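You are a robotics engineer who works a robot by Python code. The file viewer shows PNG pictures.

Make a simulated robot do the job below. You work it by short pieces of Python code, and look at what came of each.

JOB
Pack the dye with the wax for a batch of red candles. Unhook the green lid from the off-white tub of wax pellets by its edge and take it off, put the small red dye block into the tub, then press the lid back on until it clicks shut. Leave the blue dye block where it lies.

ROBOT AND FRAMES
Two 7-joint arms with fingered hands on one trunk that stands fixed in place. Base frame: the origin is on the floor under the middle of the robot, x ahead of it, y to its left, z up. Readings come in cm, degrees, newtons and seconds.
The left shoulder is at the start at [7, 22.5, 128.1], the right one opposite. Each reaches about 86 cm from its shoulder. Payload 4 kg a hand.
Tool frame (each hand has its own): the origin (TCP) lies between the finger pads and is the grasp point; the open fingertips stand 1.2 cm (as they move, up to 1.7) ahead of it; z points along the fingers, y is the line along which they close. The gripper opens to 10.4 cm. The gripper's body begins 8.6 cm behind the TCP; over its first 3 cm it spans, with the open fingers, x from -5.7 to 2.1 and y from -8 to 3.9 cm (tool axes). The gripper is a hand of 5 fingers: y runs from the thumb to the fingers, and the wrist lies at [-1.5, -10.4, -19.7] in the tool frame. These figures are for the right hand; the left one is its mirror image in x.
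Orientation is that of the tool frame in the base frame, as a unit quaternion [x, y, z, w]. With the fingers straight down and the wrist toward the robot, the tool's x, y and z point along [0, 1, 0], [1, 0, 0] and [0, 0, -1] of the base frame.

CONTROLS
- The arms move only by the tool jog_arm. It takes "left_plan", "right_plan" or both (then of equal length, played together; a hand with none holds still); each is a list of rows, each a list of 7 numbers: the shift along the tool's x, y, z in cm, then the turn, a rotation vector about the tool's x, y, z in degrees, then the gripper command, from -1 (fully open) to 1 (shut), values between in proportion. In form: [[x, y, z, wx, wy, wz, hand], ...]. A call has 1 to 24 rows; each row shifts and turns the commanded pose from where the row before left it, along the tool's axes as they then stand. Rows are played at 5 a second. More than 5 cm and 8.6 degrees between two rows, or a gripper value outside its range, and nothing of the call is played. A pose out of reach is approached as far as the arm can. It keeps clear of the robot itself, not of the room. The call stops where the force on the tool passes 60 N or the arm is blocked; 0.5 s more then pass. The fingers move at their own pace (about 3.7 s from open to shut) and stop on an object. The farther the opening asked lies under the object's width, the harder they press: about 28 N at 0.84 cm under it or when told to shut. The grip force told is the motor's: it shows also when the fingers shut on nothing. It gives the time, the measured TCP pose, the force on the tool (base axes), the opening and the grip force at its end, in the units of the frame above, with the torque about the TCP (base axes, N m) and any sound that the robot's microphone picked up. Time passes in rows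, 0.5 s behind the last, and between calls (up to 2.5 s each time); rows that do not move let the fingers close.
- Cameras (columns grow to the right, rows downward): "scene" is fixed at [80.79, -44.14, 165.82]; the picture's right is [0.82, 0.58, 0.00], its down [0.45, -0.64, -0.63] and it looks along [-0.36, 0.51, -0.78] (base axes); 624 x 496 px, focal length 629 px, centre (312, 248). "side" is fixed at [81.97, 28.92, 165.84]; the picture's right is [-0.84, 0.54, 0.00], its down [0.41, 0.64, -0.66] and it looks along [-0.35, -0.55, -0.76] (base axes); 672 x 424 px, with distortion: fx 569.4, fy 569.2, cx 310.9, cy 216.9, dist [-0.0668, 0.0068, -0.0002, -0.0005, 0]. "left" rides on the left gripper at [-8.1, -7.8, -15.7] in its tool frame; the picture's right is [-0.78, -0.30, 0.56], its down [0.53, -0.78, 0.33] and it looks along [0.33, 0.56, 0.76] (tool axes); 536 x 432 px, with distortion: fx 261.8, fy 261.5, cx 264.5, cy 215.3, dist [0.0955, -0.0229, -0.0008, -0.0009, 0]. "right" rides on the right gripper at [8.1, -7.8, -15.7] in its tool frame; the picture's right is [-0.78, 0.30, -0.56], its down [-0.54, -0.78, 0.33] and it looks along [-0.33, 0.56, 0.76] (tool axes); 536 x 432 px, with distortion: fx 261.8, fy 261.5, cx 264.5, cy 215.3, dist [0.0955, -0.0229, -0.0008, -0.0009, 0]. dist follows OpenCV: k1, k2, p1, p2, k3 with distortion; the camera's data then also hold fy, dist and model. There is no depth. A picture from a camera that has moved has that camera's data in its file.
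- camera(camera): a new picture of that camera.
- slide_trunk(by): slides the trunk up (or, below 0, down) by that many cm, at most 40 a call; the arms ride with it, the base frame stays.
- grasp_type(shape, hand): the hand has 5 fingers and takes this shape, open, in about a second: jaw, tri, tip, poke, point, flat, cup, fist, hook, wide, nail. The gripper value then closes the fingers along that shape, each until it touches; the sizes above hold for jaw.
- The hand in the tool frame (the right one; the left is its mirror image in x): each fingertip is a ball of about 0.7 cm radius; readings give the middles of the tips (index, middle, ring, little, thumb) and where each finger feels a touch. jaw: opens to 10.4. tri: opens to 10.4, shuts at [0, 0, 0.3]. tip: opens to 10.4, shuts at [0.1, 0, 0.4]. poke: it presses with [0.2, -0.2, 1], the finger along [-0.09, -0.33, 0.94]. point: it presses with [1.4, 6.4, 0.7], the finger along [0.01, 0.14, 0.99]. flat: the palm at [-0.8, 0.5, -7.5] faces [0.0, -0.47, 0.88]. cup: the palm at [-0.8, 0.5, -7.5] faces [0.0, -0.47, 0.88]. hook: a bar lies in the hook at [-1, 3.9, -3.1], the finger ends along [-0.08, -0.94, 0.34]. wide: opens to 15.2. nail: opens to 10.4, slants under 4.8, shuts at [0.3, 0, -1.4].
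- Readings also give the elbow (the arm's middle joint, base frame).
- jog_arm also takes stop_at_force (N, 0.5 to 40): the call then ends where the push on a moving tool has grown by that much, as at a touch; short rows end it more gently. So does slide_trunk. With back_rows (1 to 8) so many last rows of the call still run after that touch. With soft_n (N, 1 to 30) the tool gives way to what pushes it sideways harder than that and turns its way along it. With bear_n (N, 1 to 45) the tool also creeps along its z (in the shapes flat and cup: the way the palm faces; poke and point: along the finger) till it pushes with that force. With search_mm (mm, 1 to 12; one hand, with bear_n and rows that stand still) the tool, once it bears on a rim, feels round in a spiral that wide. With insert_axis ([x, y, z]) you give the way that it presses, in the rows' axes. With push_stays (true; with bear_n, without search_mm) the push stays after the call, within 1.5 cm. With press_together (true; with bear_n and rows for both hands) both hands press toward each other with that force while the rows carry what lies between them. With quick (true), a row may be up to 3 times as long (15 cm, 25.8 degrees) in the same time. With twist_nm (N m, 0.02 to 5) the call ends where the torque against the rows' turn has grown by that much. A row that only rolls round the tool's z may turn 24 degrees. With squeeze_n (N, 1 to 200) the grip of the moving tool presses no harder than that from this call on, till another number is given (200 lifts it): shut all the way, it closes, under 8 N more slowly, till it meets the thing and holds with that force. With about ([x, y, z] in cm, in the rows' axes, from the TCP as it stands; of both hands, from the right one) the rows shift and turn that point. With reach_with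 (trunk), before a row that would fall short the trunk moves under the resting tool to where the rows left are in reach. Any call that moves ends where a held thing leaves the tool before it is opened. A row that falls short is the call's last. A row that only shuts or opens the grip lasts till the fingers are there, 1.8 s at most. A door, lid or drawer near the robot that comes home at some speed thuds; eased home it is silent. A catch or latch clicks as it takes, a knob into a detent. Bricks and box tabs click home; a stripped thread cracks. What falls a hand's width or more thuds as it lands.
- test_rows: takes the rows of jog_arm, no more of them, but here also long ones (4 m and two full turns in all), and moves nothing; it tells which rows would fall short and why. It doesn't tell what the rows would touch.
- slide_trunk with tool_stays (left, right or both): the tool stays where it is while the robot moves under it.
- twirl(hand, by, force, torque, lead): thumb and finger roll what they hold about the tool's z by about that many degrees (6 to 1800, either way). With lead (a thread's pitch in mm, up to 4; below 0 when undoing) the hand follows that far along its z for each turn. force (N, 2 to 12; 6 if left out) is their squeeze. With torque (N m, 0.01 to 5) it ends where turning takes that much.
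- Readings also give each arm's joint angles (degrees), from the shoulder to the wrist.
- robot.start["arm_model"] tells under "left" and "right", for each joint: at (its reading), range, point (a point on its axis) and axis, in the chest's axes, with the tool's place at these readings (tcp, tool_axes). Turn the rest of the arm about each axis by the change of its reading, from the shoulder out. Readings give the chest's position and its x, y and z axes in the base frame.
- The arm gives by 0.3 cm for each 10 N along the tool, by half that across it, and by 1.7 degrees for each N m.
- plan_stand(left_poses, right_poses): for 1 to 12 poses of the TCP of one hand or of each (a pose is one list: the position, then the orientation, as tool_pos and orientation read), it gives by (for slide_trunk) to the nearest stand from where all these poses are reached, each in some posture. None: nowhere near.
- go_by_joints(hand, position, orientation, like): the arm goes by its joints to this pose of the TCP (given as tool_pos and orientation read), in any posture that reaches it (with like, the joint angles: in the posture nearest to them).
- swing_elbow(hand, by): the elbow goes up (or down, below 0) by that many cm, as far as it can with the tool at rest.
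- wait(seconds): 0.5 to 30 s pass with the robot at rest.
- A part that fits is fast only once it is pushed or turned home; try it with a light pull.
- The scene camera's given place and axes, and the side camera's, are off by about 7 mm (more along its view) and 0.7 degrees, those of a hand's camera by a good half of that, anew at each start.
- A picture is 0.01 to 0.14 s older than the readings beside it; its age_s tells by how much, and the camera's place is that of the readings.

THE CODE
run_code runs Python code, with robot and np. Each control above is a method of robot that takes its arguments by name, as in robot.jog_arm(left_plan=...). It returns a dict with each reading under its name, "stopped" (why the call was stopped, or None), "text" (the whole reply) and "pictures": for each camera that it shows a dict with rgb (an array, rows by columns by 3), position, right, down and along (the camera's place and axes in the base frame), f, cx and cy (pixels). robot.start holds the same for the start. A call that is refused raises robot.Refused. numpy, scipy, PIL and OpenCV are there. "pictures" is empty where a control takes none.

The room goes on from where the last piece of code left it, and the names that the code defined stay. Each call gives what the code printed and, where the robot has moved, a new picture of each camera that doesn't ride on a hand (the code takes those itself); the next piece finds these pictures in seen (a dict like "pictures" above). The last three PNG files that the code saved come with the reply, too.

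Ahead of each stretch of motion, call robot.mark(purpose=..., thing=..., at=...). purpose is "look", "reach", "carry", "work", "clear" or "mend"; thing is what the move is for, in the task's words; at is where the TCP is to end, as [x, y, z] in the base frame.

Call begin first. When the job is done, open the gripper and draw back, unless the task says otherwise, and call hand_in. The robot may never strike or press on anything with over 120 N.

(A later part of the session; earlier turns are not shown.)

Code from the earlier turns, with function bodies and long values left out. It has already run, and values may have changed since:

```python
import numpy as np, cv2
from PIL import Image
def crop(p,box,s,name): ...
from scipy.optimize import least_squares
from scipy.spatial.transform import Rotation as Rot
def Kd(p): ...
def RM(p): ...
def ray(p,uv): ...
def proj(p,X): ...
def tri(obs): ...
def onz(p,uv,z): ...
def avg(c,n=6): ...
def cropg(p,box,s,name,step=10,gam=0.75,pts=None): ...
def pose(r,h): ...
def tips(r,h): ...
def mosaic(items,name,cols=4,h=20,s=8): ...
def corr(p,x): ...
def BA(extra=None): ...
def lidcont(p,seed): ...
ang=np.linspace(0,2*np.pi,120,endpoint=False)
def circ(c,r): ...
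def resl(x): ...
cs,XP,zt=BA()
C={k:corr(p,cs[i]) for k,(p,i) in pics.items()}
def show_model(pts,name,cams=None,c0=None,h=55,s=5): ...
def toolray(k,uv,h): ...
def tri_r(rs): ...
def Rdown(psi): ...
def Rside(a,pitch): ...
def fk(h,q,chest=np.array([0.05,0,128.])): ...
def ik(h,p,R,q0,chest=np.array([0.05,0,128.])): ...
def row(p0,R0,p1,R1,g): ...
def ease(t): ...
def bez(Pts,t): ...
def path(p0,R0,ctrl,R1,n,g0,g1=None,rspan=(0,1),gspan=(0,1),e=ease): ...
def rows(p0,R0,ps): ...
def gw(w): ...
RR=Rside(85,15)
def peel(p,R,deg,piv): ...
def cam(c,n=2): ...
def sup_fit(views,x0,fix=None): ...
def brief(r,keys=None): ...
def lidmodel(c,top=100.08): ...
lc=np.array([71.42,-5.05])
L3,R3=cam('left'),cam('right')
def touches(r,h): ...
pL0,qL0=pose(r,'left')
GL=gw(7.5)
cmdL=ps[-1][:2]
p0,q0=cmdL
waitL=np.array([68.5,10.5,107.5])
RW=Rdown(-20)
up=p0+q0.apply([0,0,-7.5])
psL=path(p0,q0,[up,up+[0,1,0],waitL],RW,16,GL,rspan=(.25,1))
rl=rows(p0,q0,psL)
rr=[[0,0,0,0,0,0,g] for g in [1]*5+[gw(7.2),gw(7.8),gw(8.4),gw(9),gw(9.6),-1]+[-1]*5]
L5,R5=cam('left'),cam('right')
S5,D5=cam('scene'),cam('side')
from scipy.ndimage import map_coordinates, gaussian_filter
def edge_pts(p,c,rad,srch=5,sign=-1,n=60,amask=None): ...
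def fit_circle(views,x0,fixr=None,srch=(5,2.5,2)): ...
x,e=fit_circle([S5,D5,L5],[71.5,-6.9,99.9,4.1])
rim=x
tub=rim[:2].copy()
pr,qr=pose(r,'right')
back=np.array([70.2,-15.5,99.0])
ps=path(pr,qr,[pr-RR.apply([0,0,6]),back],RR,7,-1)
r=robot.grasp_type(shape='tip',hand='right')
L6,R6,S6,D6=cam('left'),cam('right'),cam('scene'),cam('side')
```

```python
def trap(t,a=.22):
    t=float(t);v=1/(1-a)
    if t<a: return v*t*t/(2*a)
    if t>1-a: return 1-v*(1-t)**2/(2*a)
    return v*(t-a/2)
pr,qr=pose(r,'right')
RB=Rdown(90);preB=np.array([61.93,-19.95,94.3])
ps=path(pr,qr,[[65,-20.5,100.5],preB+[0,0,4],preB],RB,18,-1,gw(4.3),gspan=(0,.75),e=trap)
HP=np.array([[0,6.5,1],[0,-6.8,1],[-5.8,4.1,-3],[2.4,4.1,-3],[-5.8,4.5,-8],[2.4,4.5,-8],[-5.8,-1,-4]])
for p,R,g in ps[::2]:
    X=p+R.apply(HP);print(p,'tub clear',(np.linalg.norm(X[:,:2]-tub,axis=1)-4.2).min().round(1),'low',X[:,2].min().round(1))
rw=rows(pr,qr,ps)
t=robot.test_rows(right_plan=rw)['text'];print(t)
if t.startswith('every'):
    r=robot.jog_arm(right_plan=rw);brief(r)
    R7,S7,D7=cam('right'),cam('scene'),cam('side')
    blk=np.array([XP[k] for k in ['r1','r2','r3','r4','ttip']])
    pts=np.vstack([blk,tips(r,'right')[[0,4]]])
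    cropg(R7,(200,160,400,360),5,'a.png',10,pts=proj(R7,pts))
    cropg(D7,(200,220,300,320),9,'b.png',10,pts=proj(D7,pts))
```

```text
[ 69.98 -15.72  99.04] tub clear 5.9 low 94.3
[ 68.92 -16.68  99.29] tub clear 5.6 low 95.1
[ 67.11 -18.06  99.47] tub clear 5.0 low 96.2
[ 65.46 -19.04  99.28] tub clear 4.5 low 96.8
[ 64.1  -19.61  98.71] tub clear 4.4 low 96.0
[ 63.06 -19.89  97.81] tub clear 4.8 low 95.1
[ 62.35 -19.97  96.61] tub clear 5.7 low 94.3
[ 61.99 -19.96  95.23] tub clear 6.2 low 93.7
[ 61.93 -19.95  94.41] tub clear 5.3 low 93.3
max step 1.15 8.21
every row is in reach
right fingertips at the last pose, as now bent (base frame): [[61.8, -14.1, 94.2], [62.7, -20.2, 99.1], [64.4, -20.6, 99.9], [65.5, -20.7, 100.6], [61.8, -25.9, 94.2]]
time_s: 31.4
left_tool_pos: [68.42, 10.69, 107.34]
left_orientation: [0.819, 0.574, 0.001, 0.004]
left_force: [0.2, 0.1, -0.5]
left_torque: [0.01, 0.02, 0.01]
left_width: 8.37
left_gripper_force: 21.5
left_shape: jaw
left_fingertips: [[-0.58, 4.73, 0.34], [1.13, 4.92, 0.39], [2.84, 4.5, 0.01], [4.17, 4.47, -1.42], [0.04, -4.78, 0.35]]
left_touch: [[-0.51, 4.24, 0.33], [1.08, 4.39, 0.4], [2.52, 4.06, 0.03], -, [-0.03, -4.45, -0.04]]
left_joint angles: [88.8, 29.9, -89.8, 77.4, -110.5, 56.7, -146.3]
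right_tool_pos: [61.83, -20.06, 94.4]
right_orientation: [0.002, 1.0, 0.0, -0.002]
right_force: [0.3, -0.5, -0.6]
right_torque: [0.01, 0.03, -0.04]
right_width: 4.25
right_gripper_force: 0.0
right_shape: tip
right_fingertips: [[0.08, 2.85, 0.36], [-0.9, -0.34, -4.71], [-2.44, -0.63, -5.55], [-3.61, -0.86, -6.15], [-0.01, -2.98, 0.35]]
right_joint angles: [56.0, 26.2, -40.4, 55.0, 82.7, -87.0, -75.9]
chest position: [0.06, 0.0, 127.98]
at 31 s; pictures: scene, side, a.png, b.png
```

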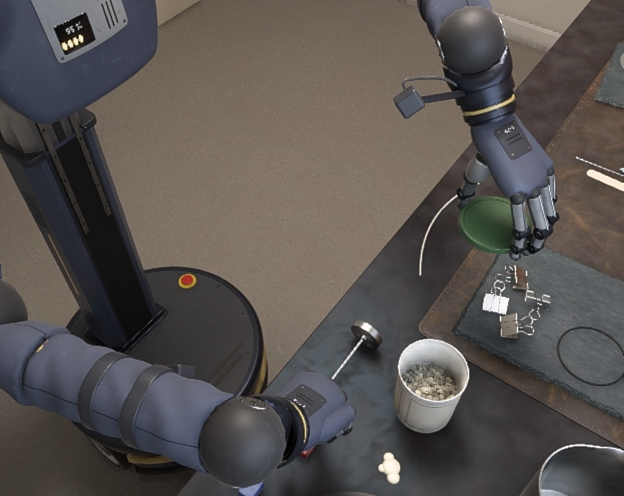

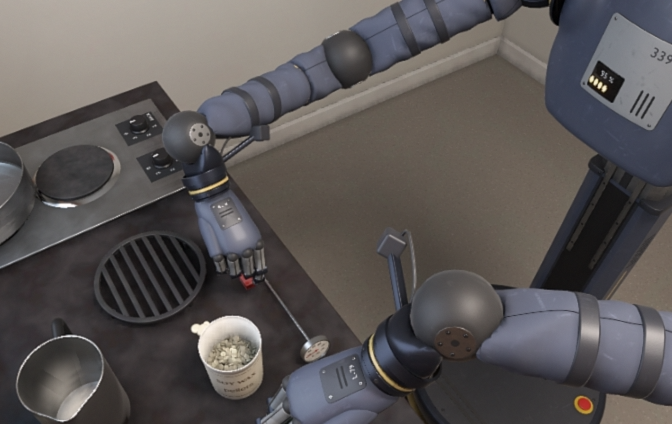

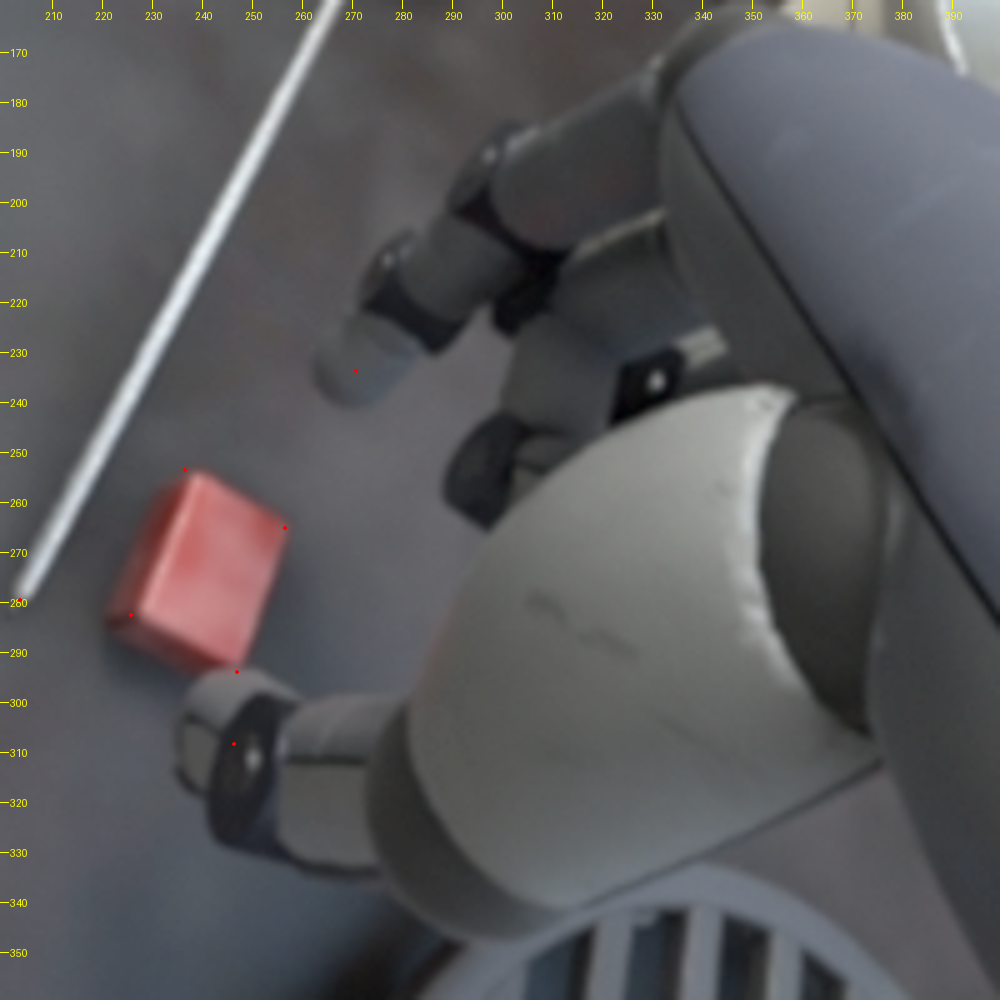

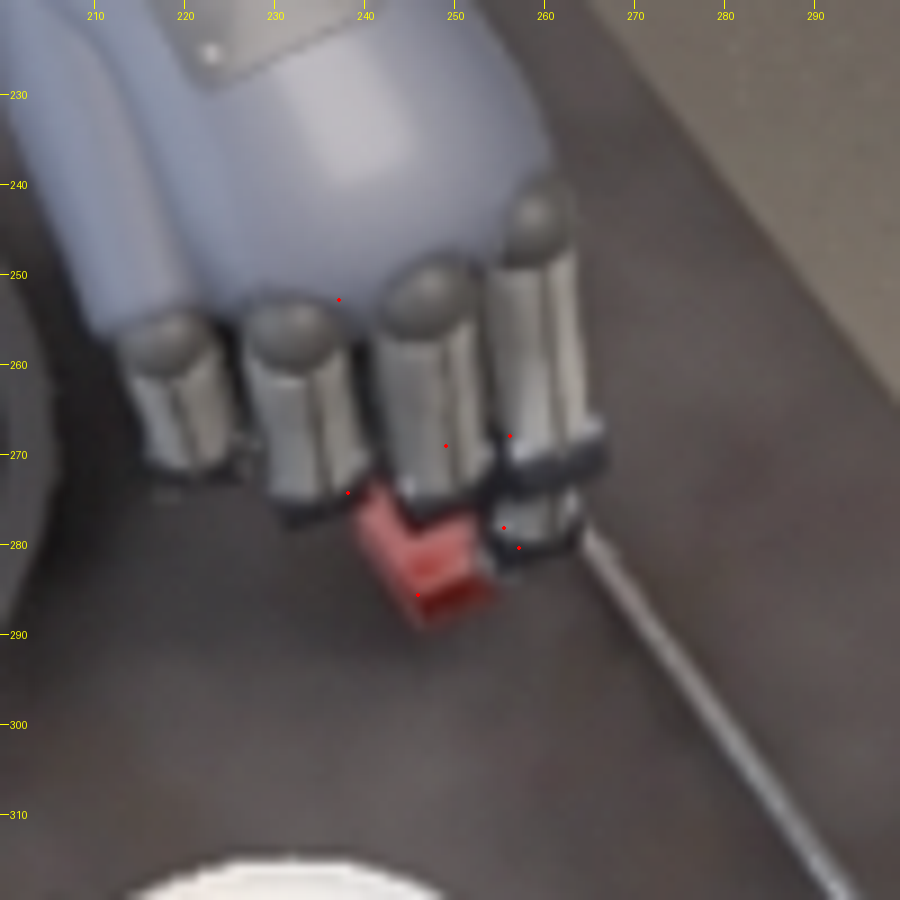

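```python
pr,qr=pose(r,'right')
gB=np.array([62.02,-19.93,91.12])
ps=path(pr,qr,[gB],RB,6,gw(4.3),e=trap)+[(gB,RB,gw(1.5))]*3
r=robot.jog_arm(right_plan=rows(pr,qr,ps),squeeze_n=9,stop_at_force=5,back_rows=3);brief(r)
R8=cam('right')
cropg(R8,(200,160,400,360),5,'a.png',10)
print(touches(r,'right'))
```

```text
max step 0.7 0.07
time_s: 34.9
left_tool_pos: [68.41, 10.69, 107.36]
left_orientation: [0.819, 0.574, 0.001, 0.004]
left_force: [-0.1, 0.2, -0.7]
left_mean force: [0.07, -0.03, -0.15]
left_torque: [0.04, 0.0, -0.04]
left_width: 8.37
left_gripper_force: 21.6
left_shape: jaw
left_fingertips: [[-0.58, 4.73, 0.34], [1.13, 4.92, 0.39], [2.84, 4.5, 0.01], [4.17, 4.47, -1.42], [0.04, -4.78, 0.35]]
left_touch: [[-0.53, 4.28, 0.34], [0.97, 4.47, 0.45], [2.5, 4.01, 0.01], -, [0.0, -4.41, 0.04]]
left_joint angles: [88.8, 29.9, -89.8, 77.4, -110.5, 56.7, -146.3]
right_tool_pos: [61.97, -19.81, 91.2]
right_orientation: [0.0, 1.0, 0.002, -0.002]
right_force: [1.9, -0.6, 1.4]
right_mean force: [0.25, -0.15, 1.19]
right_torque: [0.02, -0.05, -0.03]
right_width: 2.28
right_gripper_force: 9.6
right_shape: tip
right_fingertips: [[0.12, 1.81, 0.42], [-0.89, -0.28, -5.62], [-2.55, -0.59, -6.4], [-3.61, -0.68, -6.89], [0.03, -1.81, 0.28]]
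right_touch: [[0.09, 1.34, 0.37], -, -, -, [0.03, -1.24, 0.28]]
right_joint angles: [54.8, 24.3, -40.6, 50.3, 82.0, -84.5, -80.2]
chest position: [0.05, 0.0, 127.98]
[array([ 61.88, -18.47,  90.84]), None, None, None, array([ 61.94, -21.05,  90.92])]
at 35 s; pictures: scene, side, a.png
```

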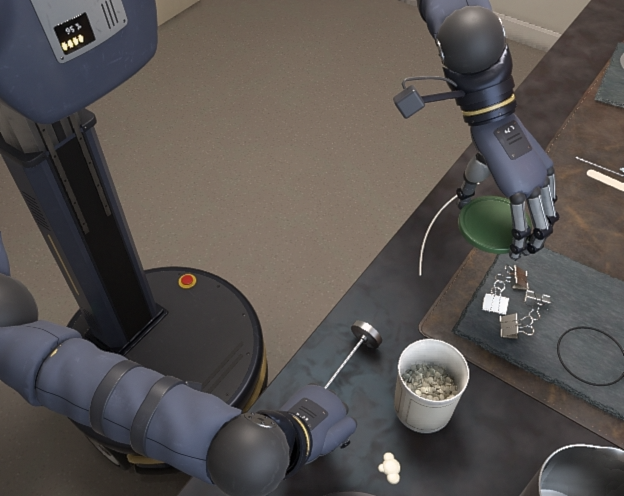

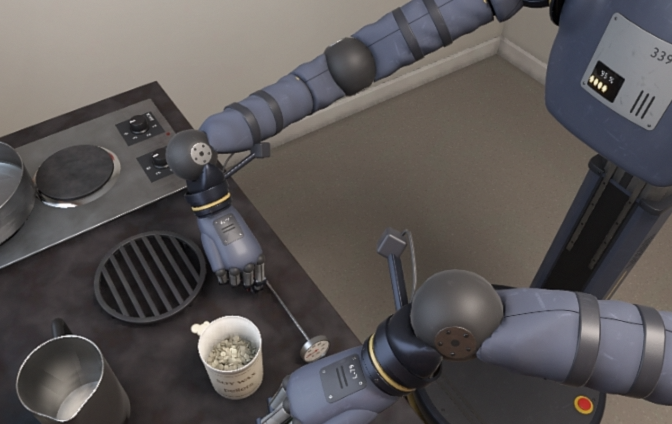

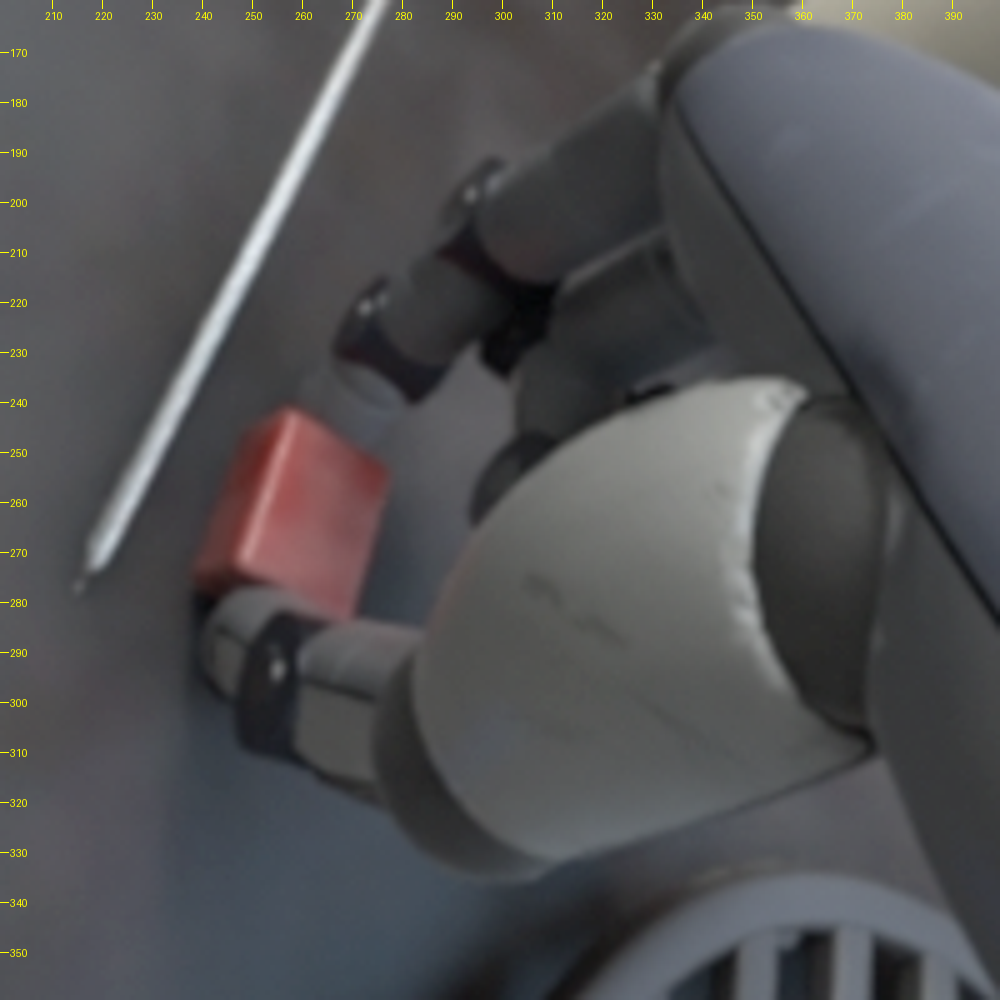

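```python
pr,qr=pose(r,'right')
RT=Rdown(50);dropP=np.r_[tub,99.2]-RT.apply([0.15,0,0])
ps=path(pr,qr,[pr+[0,0,10],pr+[0,0,17],dropP+[0,0,9],dropP+[0,0,5],dropP],RT,20,gw(1.5),rspan=(.15,.8),e=lambda t:trap(t,.3))
for p,R,g in ps: print(p,np.linalg.norm(p[:2]-tub).round(1),end=' | ')
rw=rows(pr,qr,ps)
t=robot.test_rows(right_plan=rw)['text'];print(t)
if t.startswith('every'):
    robot.mark(purpose='carry',thing='small red dye block into the tub',at=dropP.tolist())
    r=robot.jog_arm(right_plan=rw);brief(r)
    R9,L9=cam('right'),cam('left')
    cropg(R9,(160,140,400,380),4,'a.png',20)
    cropg(L9,(320,0,536,220),4,'b.png',20)
    print(dropP)
```

```text
[ 61.97 -19.81  91.5 ] 16.0 | [ 61.97 -19.81  92.37] 16.0 | [ 61.98 -19.79  93.79] 16.0 | [ 62.04 -19.71  95.66] 15.9 | [ 62.21 -19.47  97.86] 15.6 | [ 62.62 -18.91 100.21] 14.9 | [ 63.33 -17.93 102.32] 13.7 | [ 64.28 -16.61 103.94] 12.1 | [ 65.42 -15.03 105.05] 10.1 | [ 66.66 -13.31 105.67] 8.0 | [ 67.9  -11.59 105.82] 5.9 | [ 69.03 -10.01 105.53] 4.0 | [ 69.99  -8.69 104.84] 2.3 | [ 70.69  -7.71 103.81] 1.1 | [ 71.1   -7.14 102.6 ] 0.5 | [ 71.27  -6.9  101.46] 0.2 | [ 71.33  -6.82 100.51] 0.2 | [71.34 -6.81 99.79] 0.2 | [71.34 -6.8  99.35] 0.2 | [71.34 -6.8  99.2 ] 0.1 | max step 2.45 4.4
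every row is in reach
right fingertips at the last pose, as now bent (base frame): [[72.5, -5.3, 98.7], [71.9, -7.5, 104.7], [72.9, -8.8, 105.5], [73.7, -9.6, 106.0], [70.2, -8.1, 98.8]]
time_s: 39.4
left_tool_pos: [68.42, 10.68, 107.35]
left_orientation: [0.819, 0.574, 0.001, 0.004]
left_force: [0.5, 0.4, 0.5]
left_torque: [0.0, 0.04, 0.01]
left_width: 8.39
left_gripper_force: 21.7
left_shape: jaw
left_fingertips: [[-0.58, 4.73, 0.34], [1.13, 4.92, 0.39], [2.8, 4.44, -0.06], [4.17, 4.47, -1.42], [0.04, -4.78, 0.35]]
left_touch: [[-0.5, 4.25, 0.18], [1.05, 4.45, 0.38], [2.6, 4.03, -0.01], -, [0.15, -4.33, 0.13]]
left_joint angles: [88.8, 29.9, -89.8, 77.4, -110.5, 56.7, -146.3]
right_tool_pos: [71.42, -6.74, 99.08]
right_orientation: [0.34, 0.941, -0.002, -0.001]
right_force: [0.2, -0.2, -0.6]
right_torque: [-0.01, 0.0, 0.02]
right_width: 2.28
right_gripper_force: 9.1
right_shape: tip
right_fingertips: [[0.01, 1.88, 0.39], [-0.91, -0.22, -5.82], [-2.51, -0.38, -6.59], [-3.66, -0.67, -7.05], [0.1, -1.77, 0.33]]
right_touch: [[0.17, 1.3, 0.36], -, -, -, [0.1, -1.28, 0.33]]
right_joint angles: [64.6, 10.2, -44.9, 48.6, 61.1, -66.3, -28.3]
chest position: [0.06, -0.01, 127.99]
[71.34 -6.8  99.2 ]
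at 39 s; pictures: scene, side, a.png, b.png
```

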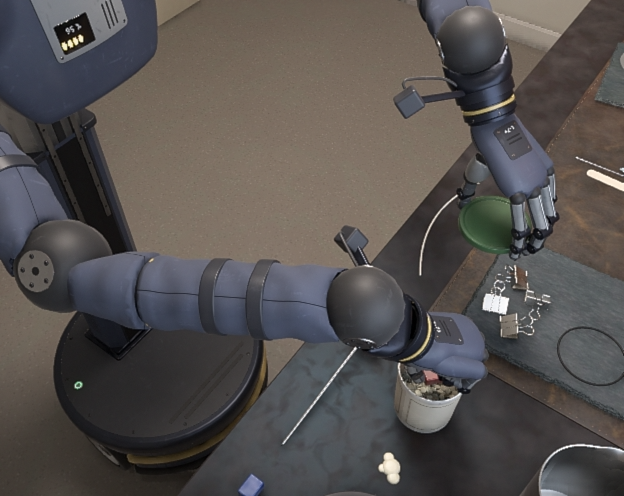

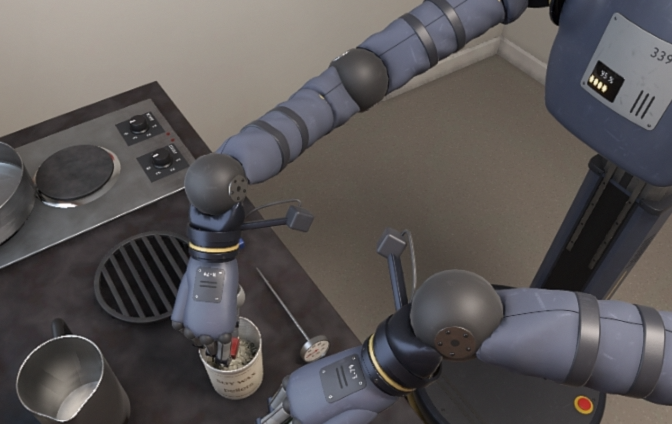

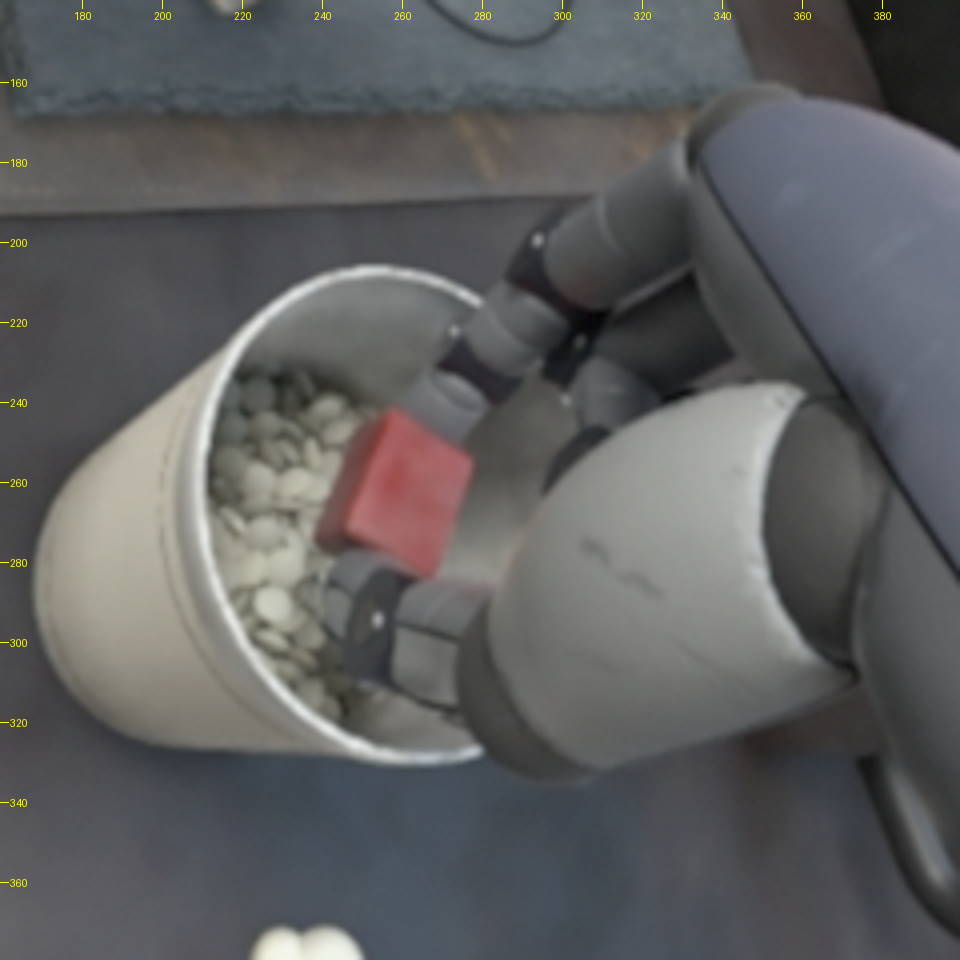

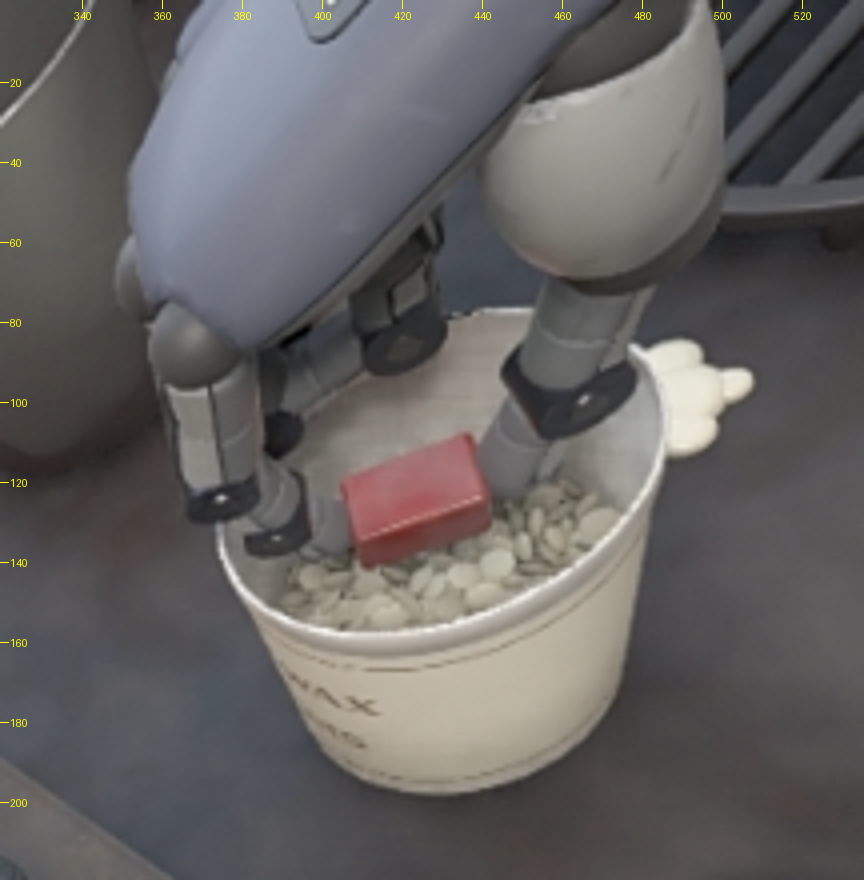

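```python
pr,qr=pose(r,'right')
parkR=np.array([63.5,-23.5,104.])
ps=[(pr,qr,gw(3.2))]*2+path(pr,qr,[pr+[0,0,5],pr+[0,0,7.5],parkR+[2,4,.5],parkR],qr,15,gw(3.2),gw(7),gspan=(.5,1),e=lambda t:trap(t,.3))
robot.mark(purpose='clear',thing='small red dye block, left in the tub',at=parkR.tolist())
r=robot.jog_arm(right_plan=rows(pr,qr,ps));brief(r)
La,Ra,Sa,Da=cam('left'),cam('right'),cam('scene'),cam('side')
x,e=fit_circle([Sa,Da,La,Ra],rim);print(x,e)
for nm,p in zip('SDLR',[Sa,Da,La,Ra]): print(nm,fit_circle([p],x,x[3]))
rim=x
show_model(circ(x[:3],x[3])[::4],'c.png',[Sa,Da,La,Ra],h=70,s=4)
cropg(Ra,(0,0,536,432),2,'a.png',50)
M=Image.new('RGB',(1200,800));M.paste(cropg(L3,(200,170,350,370),4,None,20),(0,0));M.paste(cropg(La,(200,170,350,370),4,None,20),(600,0));M.save('b.png')
```

```text
max step 2.93 0.0
time_s: 43.7
left_tool_pos: [68.41, 10.68, 107.35]
left_orientation: [0.819, 0.574, 0.001, 0.004]
left_force: [-0.1, 0.1, 0.0]
left_torque: [-0.01, 0.0, 0.01]
left_width: 8.39
left_gripper_force: 21.9
left_shape: jaw
left_fingertips: [[-0.58, 4.73, 0.34], [1.13, 4.92, 0.39], [2.68, 4.34, 0.04], [4.17, 4.47, -1.42], [0.04, -4.78, 0.35]]
left_touch: [[-0.53, 4.31, 0.11], [1.06, 4.39, 0.46], [2.48, 4.01, -0.02], -, [0.08, -4.41, 0.09]]
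left_joint angles: [88.7, 29.9, -89.8, 77.4, -110.5, 56.7, -146.3]
right_tool_pos: [63.38, -23.44, 103.9]
right_orientation: [0.341, 0.94, -0.002, 0.003]
right_force: [0.1, -0.6, 0.1]
right_torque: [0.03, 0.02, -0.01]
right_width: 6.85
right_gripper_force: 0.0
right_shape: tip
right_fingertips: [[0.03, 4.21, 0.37], [-0.91, -0.46, -4.75], [-2.55, -0.71, -5.41], [-3.55, -0.9, -6.06], [-0.01, -4.31, 0.21]]
right_joint angles: [54.5, 37.6, -36.1, 79.3, 71.8, -77.9, -27.2]
chest position: [0.06, -0.01, 128.0]
[71.27 -6.63 99.65  4.19] 0.054
S (array([71.27, -6.65, 99.6 ,  4.19]), np.float64(0.016))
D (array([71.19, -6.75, 99.23,  4.19]), np.float64(0.015))
L (array([71.33, -6.72, 99.6 ,  4.19]), np.float64(0.009))
R (array([71.06, -6.69, 99.8 ,  4.19]), np.float64(0.022))
at 44 s; pictures: scene, side, c.png, a.png, b.png
```

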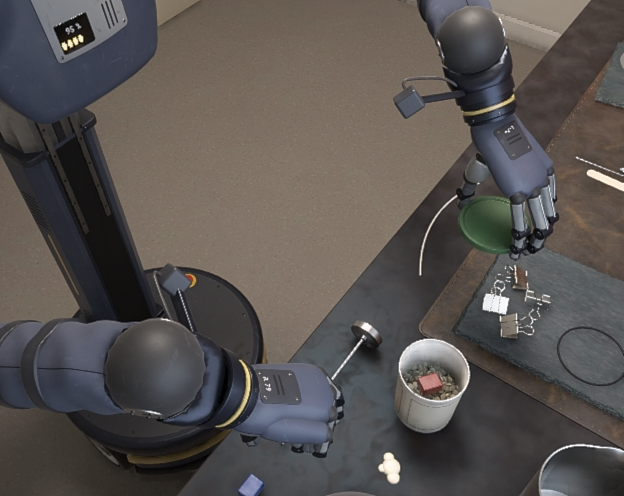

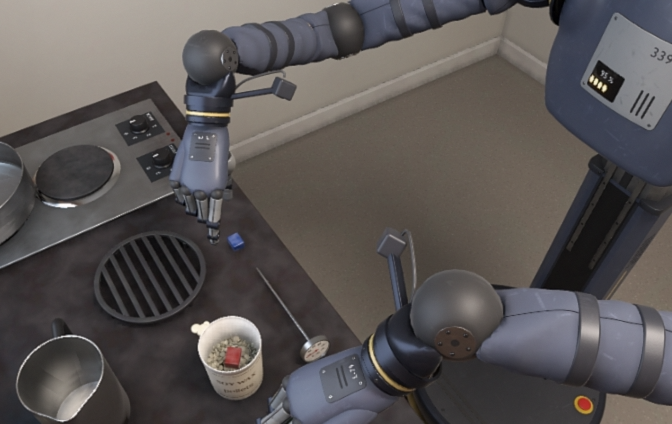

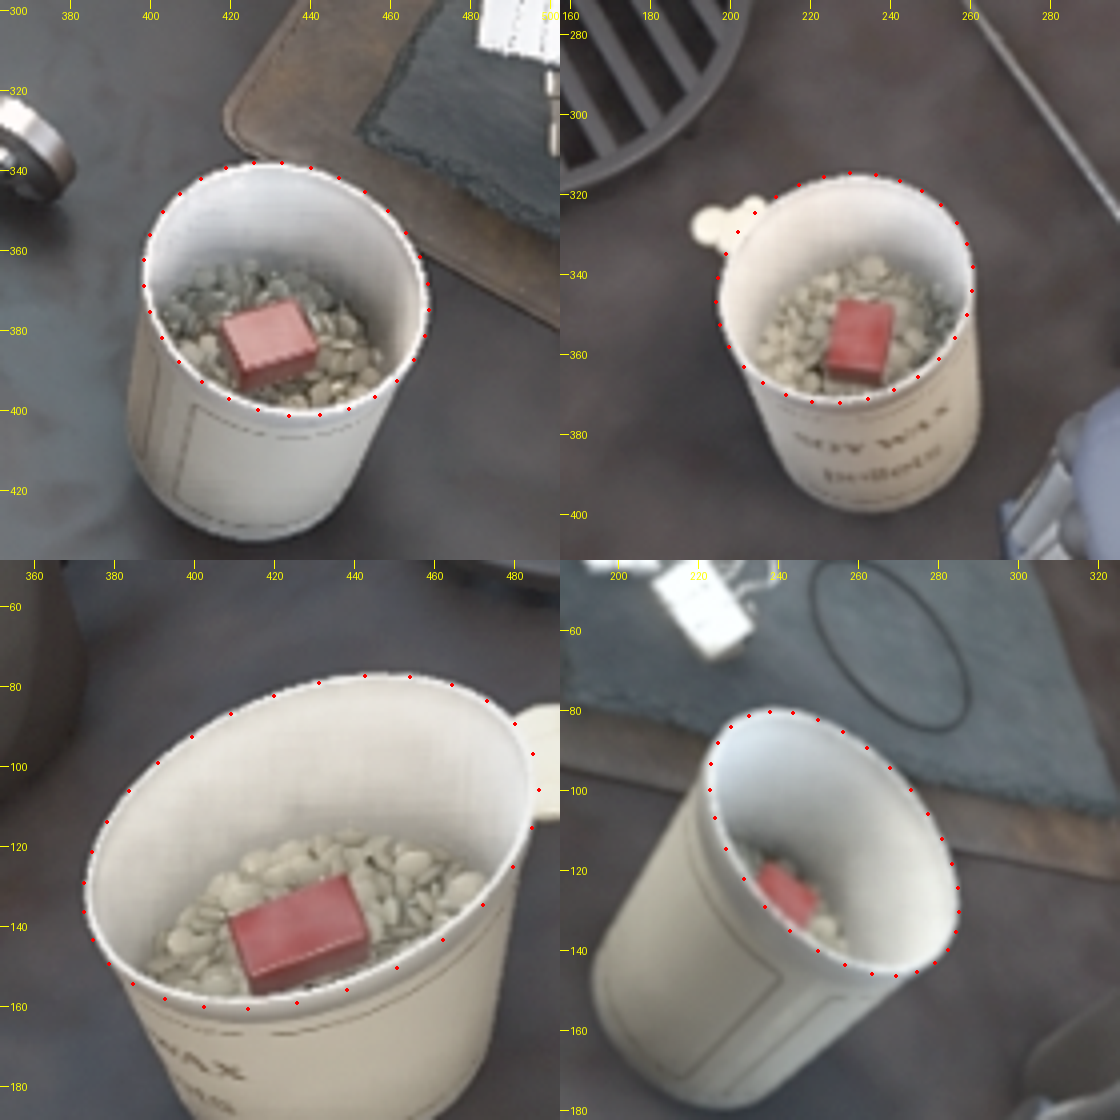

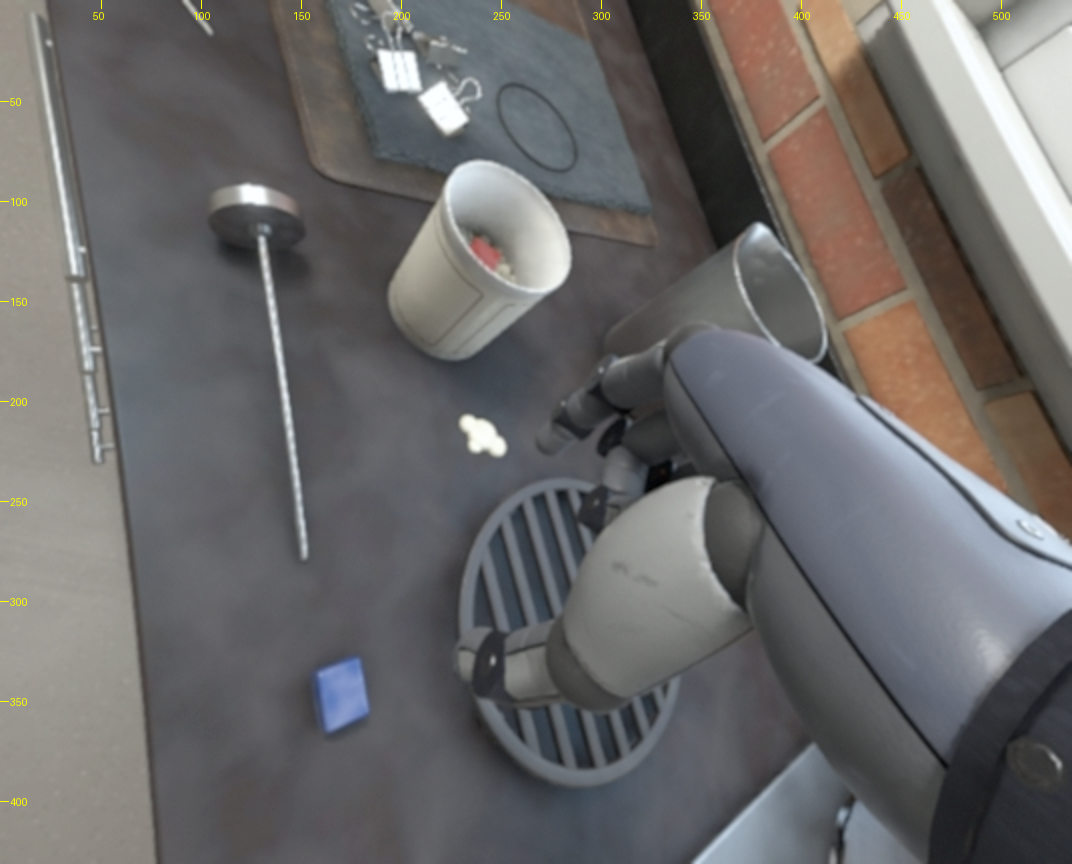

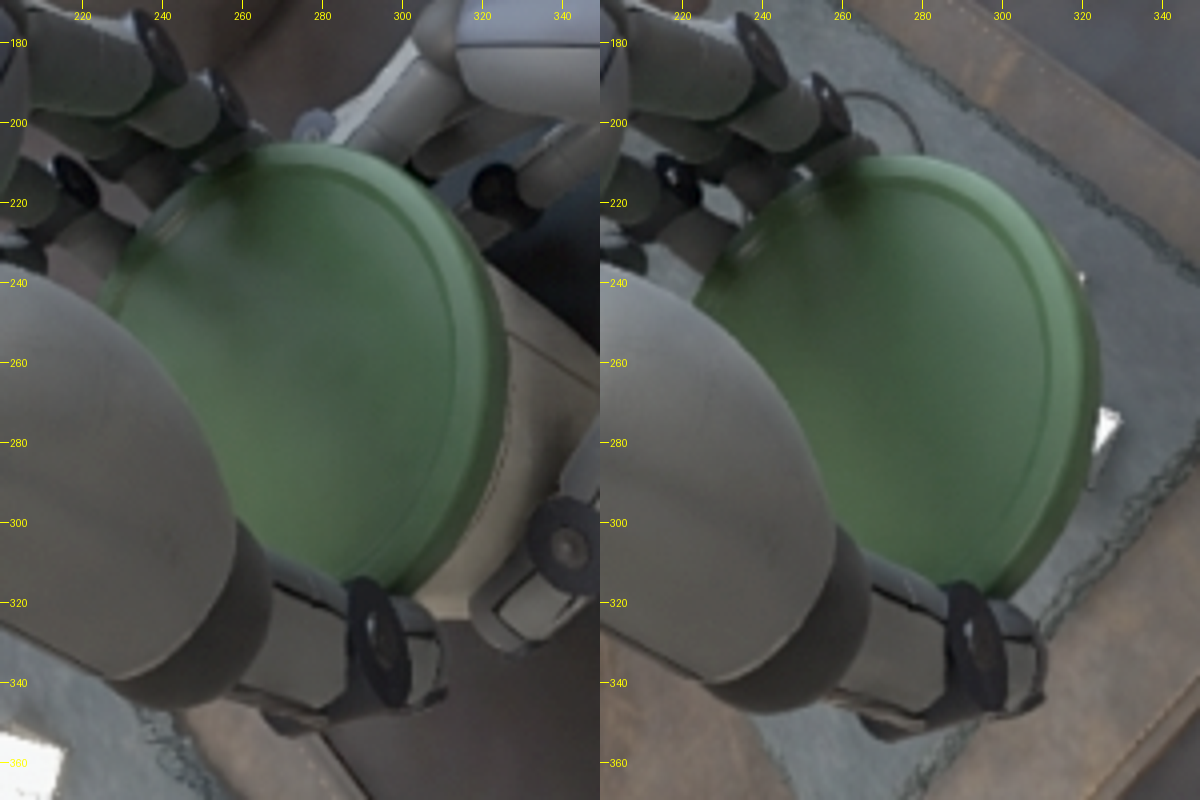

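```python
LP=np.vstack([circ([0,0,0],4.17),circ([0,0,-.09],4.38),circ([0,0,-.3],4.47),circ([0,0,-.85],4.47)])
def lidpts(x): return Rot.from_rotvec(np.radians([x[3],x[4],0])).apply(LP)+x[:3]
DD=np.c_[np.cos(ang),np.sin(ang)][::2]
def lid_edges(p,x,sr):
    a=gaussian_filter(p['rgb'].astype(float),(.5,.5,0))
    pp=proj(p,lidpts(x));out=[]
    for i,d in enumerate(DD):
        q0=pp[np.argmax(pp@d)];s=np.arange(-sr-3,sr+3.01,.2);q=q0+s[:,None]*d
        v=np.array([map_coordinates(a[...,c],[q[:,1],q[:,0]],order=1) for c in range(3)]).T
        gn=(v[:,1]-(v[:,0]+v[:,2])/2)/(v.mean(1)+10)
        gr=np.linalg.norm(np.gradient(v,axis=0),axis=1)*5*(abs(s)<=sr)
        dg=-np.gradient(gn)*5*(abs(s)<=sr)
        j=np.argmax(dg*np.sqrt(gr+1))
        if abs(s[j])<sr-.1 and gn[j-12]>.09 and gn[j+12]<.5*gn[j-12]:
            w=np.clip(dg,0,None)*np.sqrt(gr+1);w=np.clip(w-.6*w[j],0,None)*(abs(s-s[j])<1.5)
            out.append((i,(q*w[:,None]).sum(0)/w.sum()))
    return out
def fit_lid(views,x0,srch=(4,2.5,1.6),tw=.3):
    x=np.array(x0,float)
    for sr in srch:
        E=[(p,lid_edges(p,x,sr)) for p in views]
        def res(x):
            rr=[]
            for p,e in E:
                su=(proj(p,lidpts(x))@DD.T).max(0)
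                rr+=[su[i]-q@DD[i] for i,q in e]
            return np.r_[rr,(x[3:]-np.array(x0)[3:])*tw]
        s=least_squares(res,x,loss='cauchy',f_scale=.4);x=s.x
    return x,np.median(abs(s.fun)).round(2),[len(e) for p,e in E]
print('start',fit_lid(list(C.values()),[71.21,-5.23,100.09,0,0]))
print('start S',fit_lid([C['S']],[71.21,-5.23,100.09,0,0],tw=5))
x3=fit_lid([L3],[71.42,-5.05,100.15,0,0],tw=1);print('gripped',x3,qL0.inv().apply(x3[0][:3]-pL0))
pl,ql=pose(r,'left')
c0=pl+ql.apply(qL0.inv().apply(x3[0][:3]-pL0))
for v in [[La],[Sa],[La,Sa]]:
    xa=fit_lid(v,[*c0,0,0]);print('now',xa,ql.inv().apply(xa[0][:3]-pl))
show_model(lidpts(xa[0])[np.r_[0:120:4,360:480:4]],'c.png',[Sa,La],h=70,s=5)
```

```text
start (array([ 71.21,  -5.26, 100.16,  -0.54,  -0.47]), np.float64(0.2), [60, 58, 60, 60])
start S (array([ 71.23,  -5.37, 100.43,  -0.01,   0.  ]), np.float64(0.2), [60])
gripped (array([ 71.25,  -5.1 , 100.22,  -0.09,   0.14]), np.float64(0.24), [33]) [ 0.45 -0.11 -0.52]
now (array([ 68.76,  11.29, 107.78,   0.14,  -1.47]), np.float64(0.21), [31]) [ 0.69  0.13 -0.43]
now (array([ 68.76,  11.23, 107.92,   2.44,  -0.24]), np.float64(0.1), [42]) [ 0.63  0.14 -0.57]
now (array([ 68.73,  11.26, 107.89,   2.5 ,  -0.54]), np.float64(0.21), [33, 42]) [ 0.66  0.11 -0.54]
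at 44 s; pictures: c.png
```

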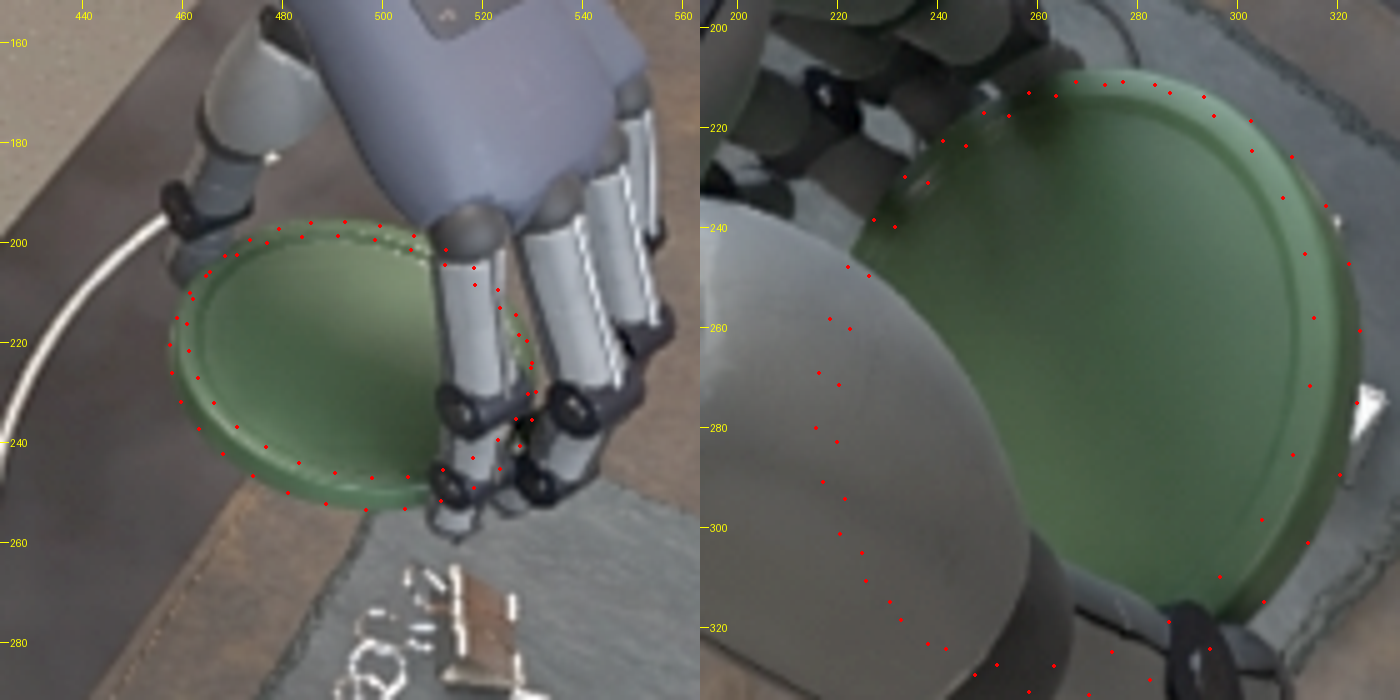

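```python
tub=np.array([71.25,-6.70])
off=np.array([0.62,0.06,-0.5])
RL2=Rot.from_rotvec(np.radians([-1,0.3,0]))*Rdown(-25)
hov=np.r_[tub,102.1]-RL2.apply(off)
ps=path(pl,ql,[hov+[0,1,5.5],hov+[0,0,3],hov],RL2,14,GL,rspan=(0,.8))
rw=rows(pl,ql,ps)
t=robot.test_rows(left_plan=rw+[[0,0,3,0,0,0,GL]])['text'];print(t)
if t.startswith('every'):
    robot.mark(purpose='carry',thing='green lid back onto the tub',at=(hov-[0,0,1.6]).tolist())
    r=robot.jog_arm(left_plan=rw);brief(r)
    Lb,Rb,Sb,Db=cam('left'),cam('right'),cam('scene'),cam('side')
    pl,ql=pose(r,'left');c0=pl+ql.apply(off);print(hov,c0)
    for nm,v in [('L',[Lb]),('S',[Sb]),('R',[Rb]),('D',[Db]),('all',[Lb,Sb,Rb,Db])]:
        xb=fit_lid(v,[*c0,0,0]);print(nm,xb)
    show_model(np.vstack([lidpts(xb[0])[np.r_[0:120:4,360:480:4]],circ(rim[:3],rim[3])[::4]]),'c.png',[Sb,Db,Lb,Rb],h=70,s=4)
```

```text
max step 2.99 0.69
every row is in reach
left fingertips at the last pose, as now bent (base frame): [[74.9, -9.8, 98.2], [75.8, -8.4, 98.2], [76.1, -6.7, 98.6], [76.8, -5.4, 99.9], [66.6, -5.3, 98.3]]
time_s: 46.8
left_tool_pos: [71.03, -7.36, 101.54]
left_orientation: [0.844, 0.537, -0.006, 0.005]
left_force: [-0.1, 0.3, 0.5]
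left_torque: [0.0, 0.01, 0.01]
left_width: 8.35
left_gripper_force: 22.0
left_shape: jaw
left_fingertips: [[-0.58, 4.73, 0.34], [0.97, 4.93, 0.49], [2.73, 4.33, 0.06], [4.17, 4.47, -1.42], [0.04, -4.78, 0.35]]
left_touch: [[-0.55, 4.33, 0.3], [0.96, 4.38, 0.37], [2.5, 4.08, 0.17], -, [-0.03, -4.38, 0.1]]
left_joint angles: [83.3, -0.6, -90.8, 46.3, -110.5, 50.6, -151.1]
right_tool_pos: [63.41, -23.43, 103.87]
right_orientation: [0.341, 0.94, -0.003, 0.003]
right_force: [-0.1, 0.4, -0.2]
right_torque: [-0.04, -0.03, 0.02]
right_width: 6.9
right_gripper_force: 0.0
right_shape: tip
right_fingertips: [[0.03, 4.21, 0.37], [-0.91, -0.46, -4.75], [-2.55, -0.71, -5.41], [-3.55, -0.9, -6.06], [-0.01, -4.31, 0.21]]
right_joint angles: [54.6, 37.5, -36.2, 79.2, 71.8, -77.9, -27.2]
chest position: [0.07, -0.02, 128.0]
[ 70.93  -7.25 101.61] [ 71.35  -6.82 102.03]
L (array([ 71.2 ,  -6.65, 102.1 ,  -1.46,  -0.12]), np.float64(0.32), [29])
S (array([ 71.13,  -6.18, 100.84,   1.86,   5.67]), np.float64(0.28), [34])
R (array([ 71.48,  -6.51, 101.78,   1.49,   0.41]), np.float64(0.28), [44])
D (array([70.7 , -8.21, 98.55, -0.29, 10.16]), np.float64(0.28), [32])
all (array([ 71.3 ,  -6.68, 101.96,   0.82,   0.5 ]), np.float64(0.45), [33, 35, 44, 28])
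at 47 s; pictures: scene, side, c.png
```

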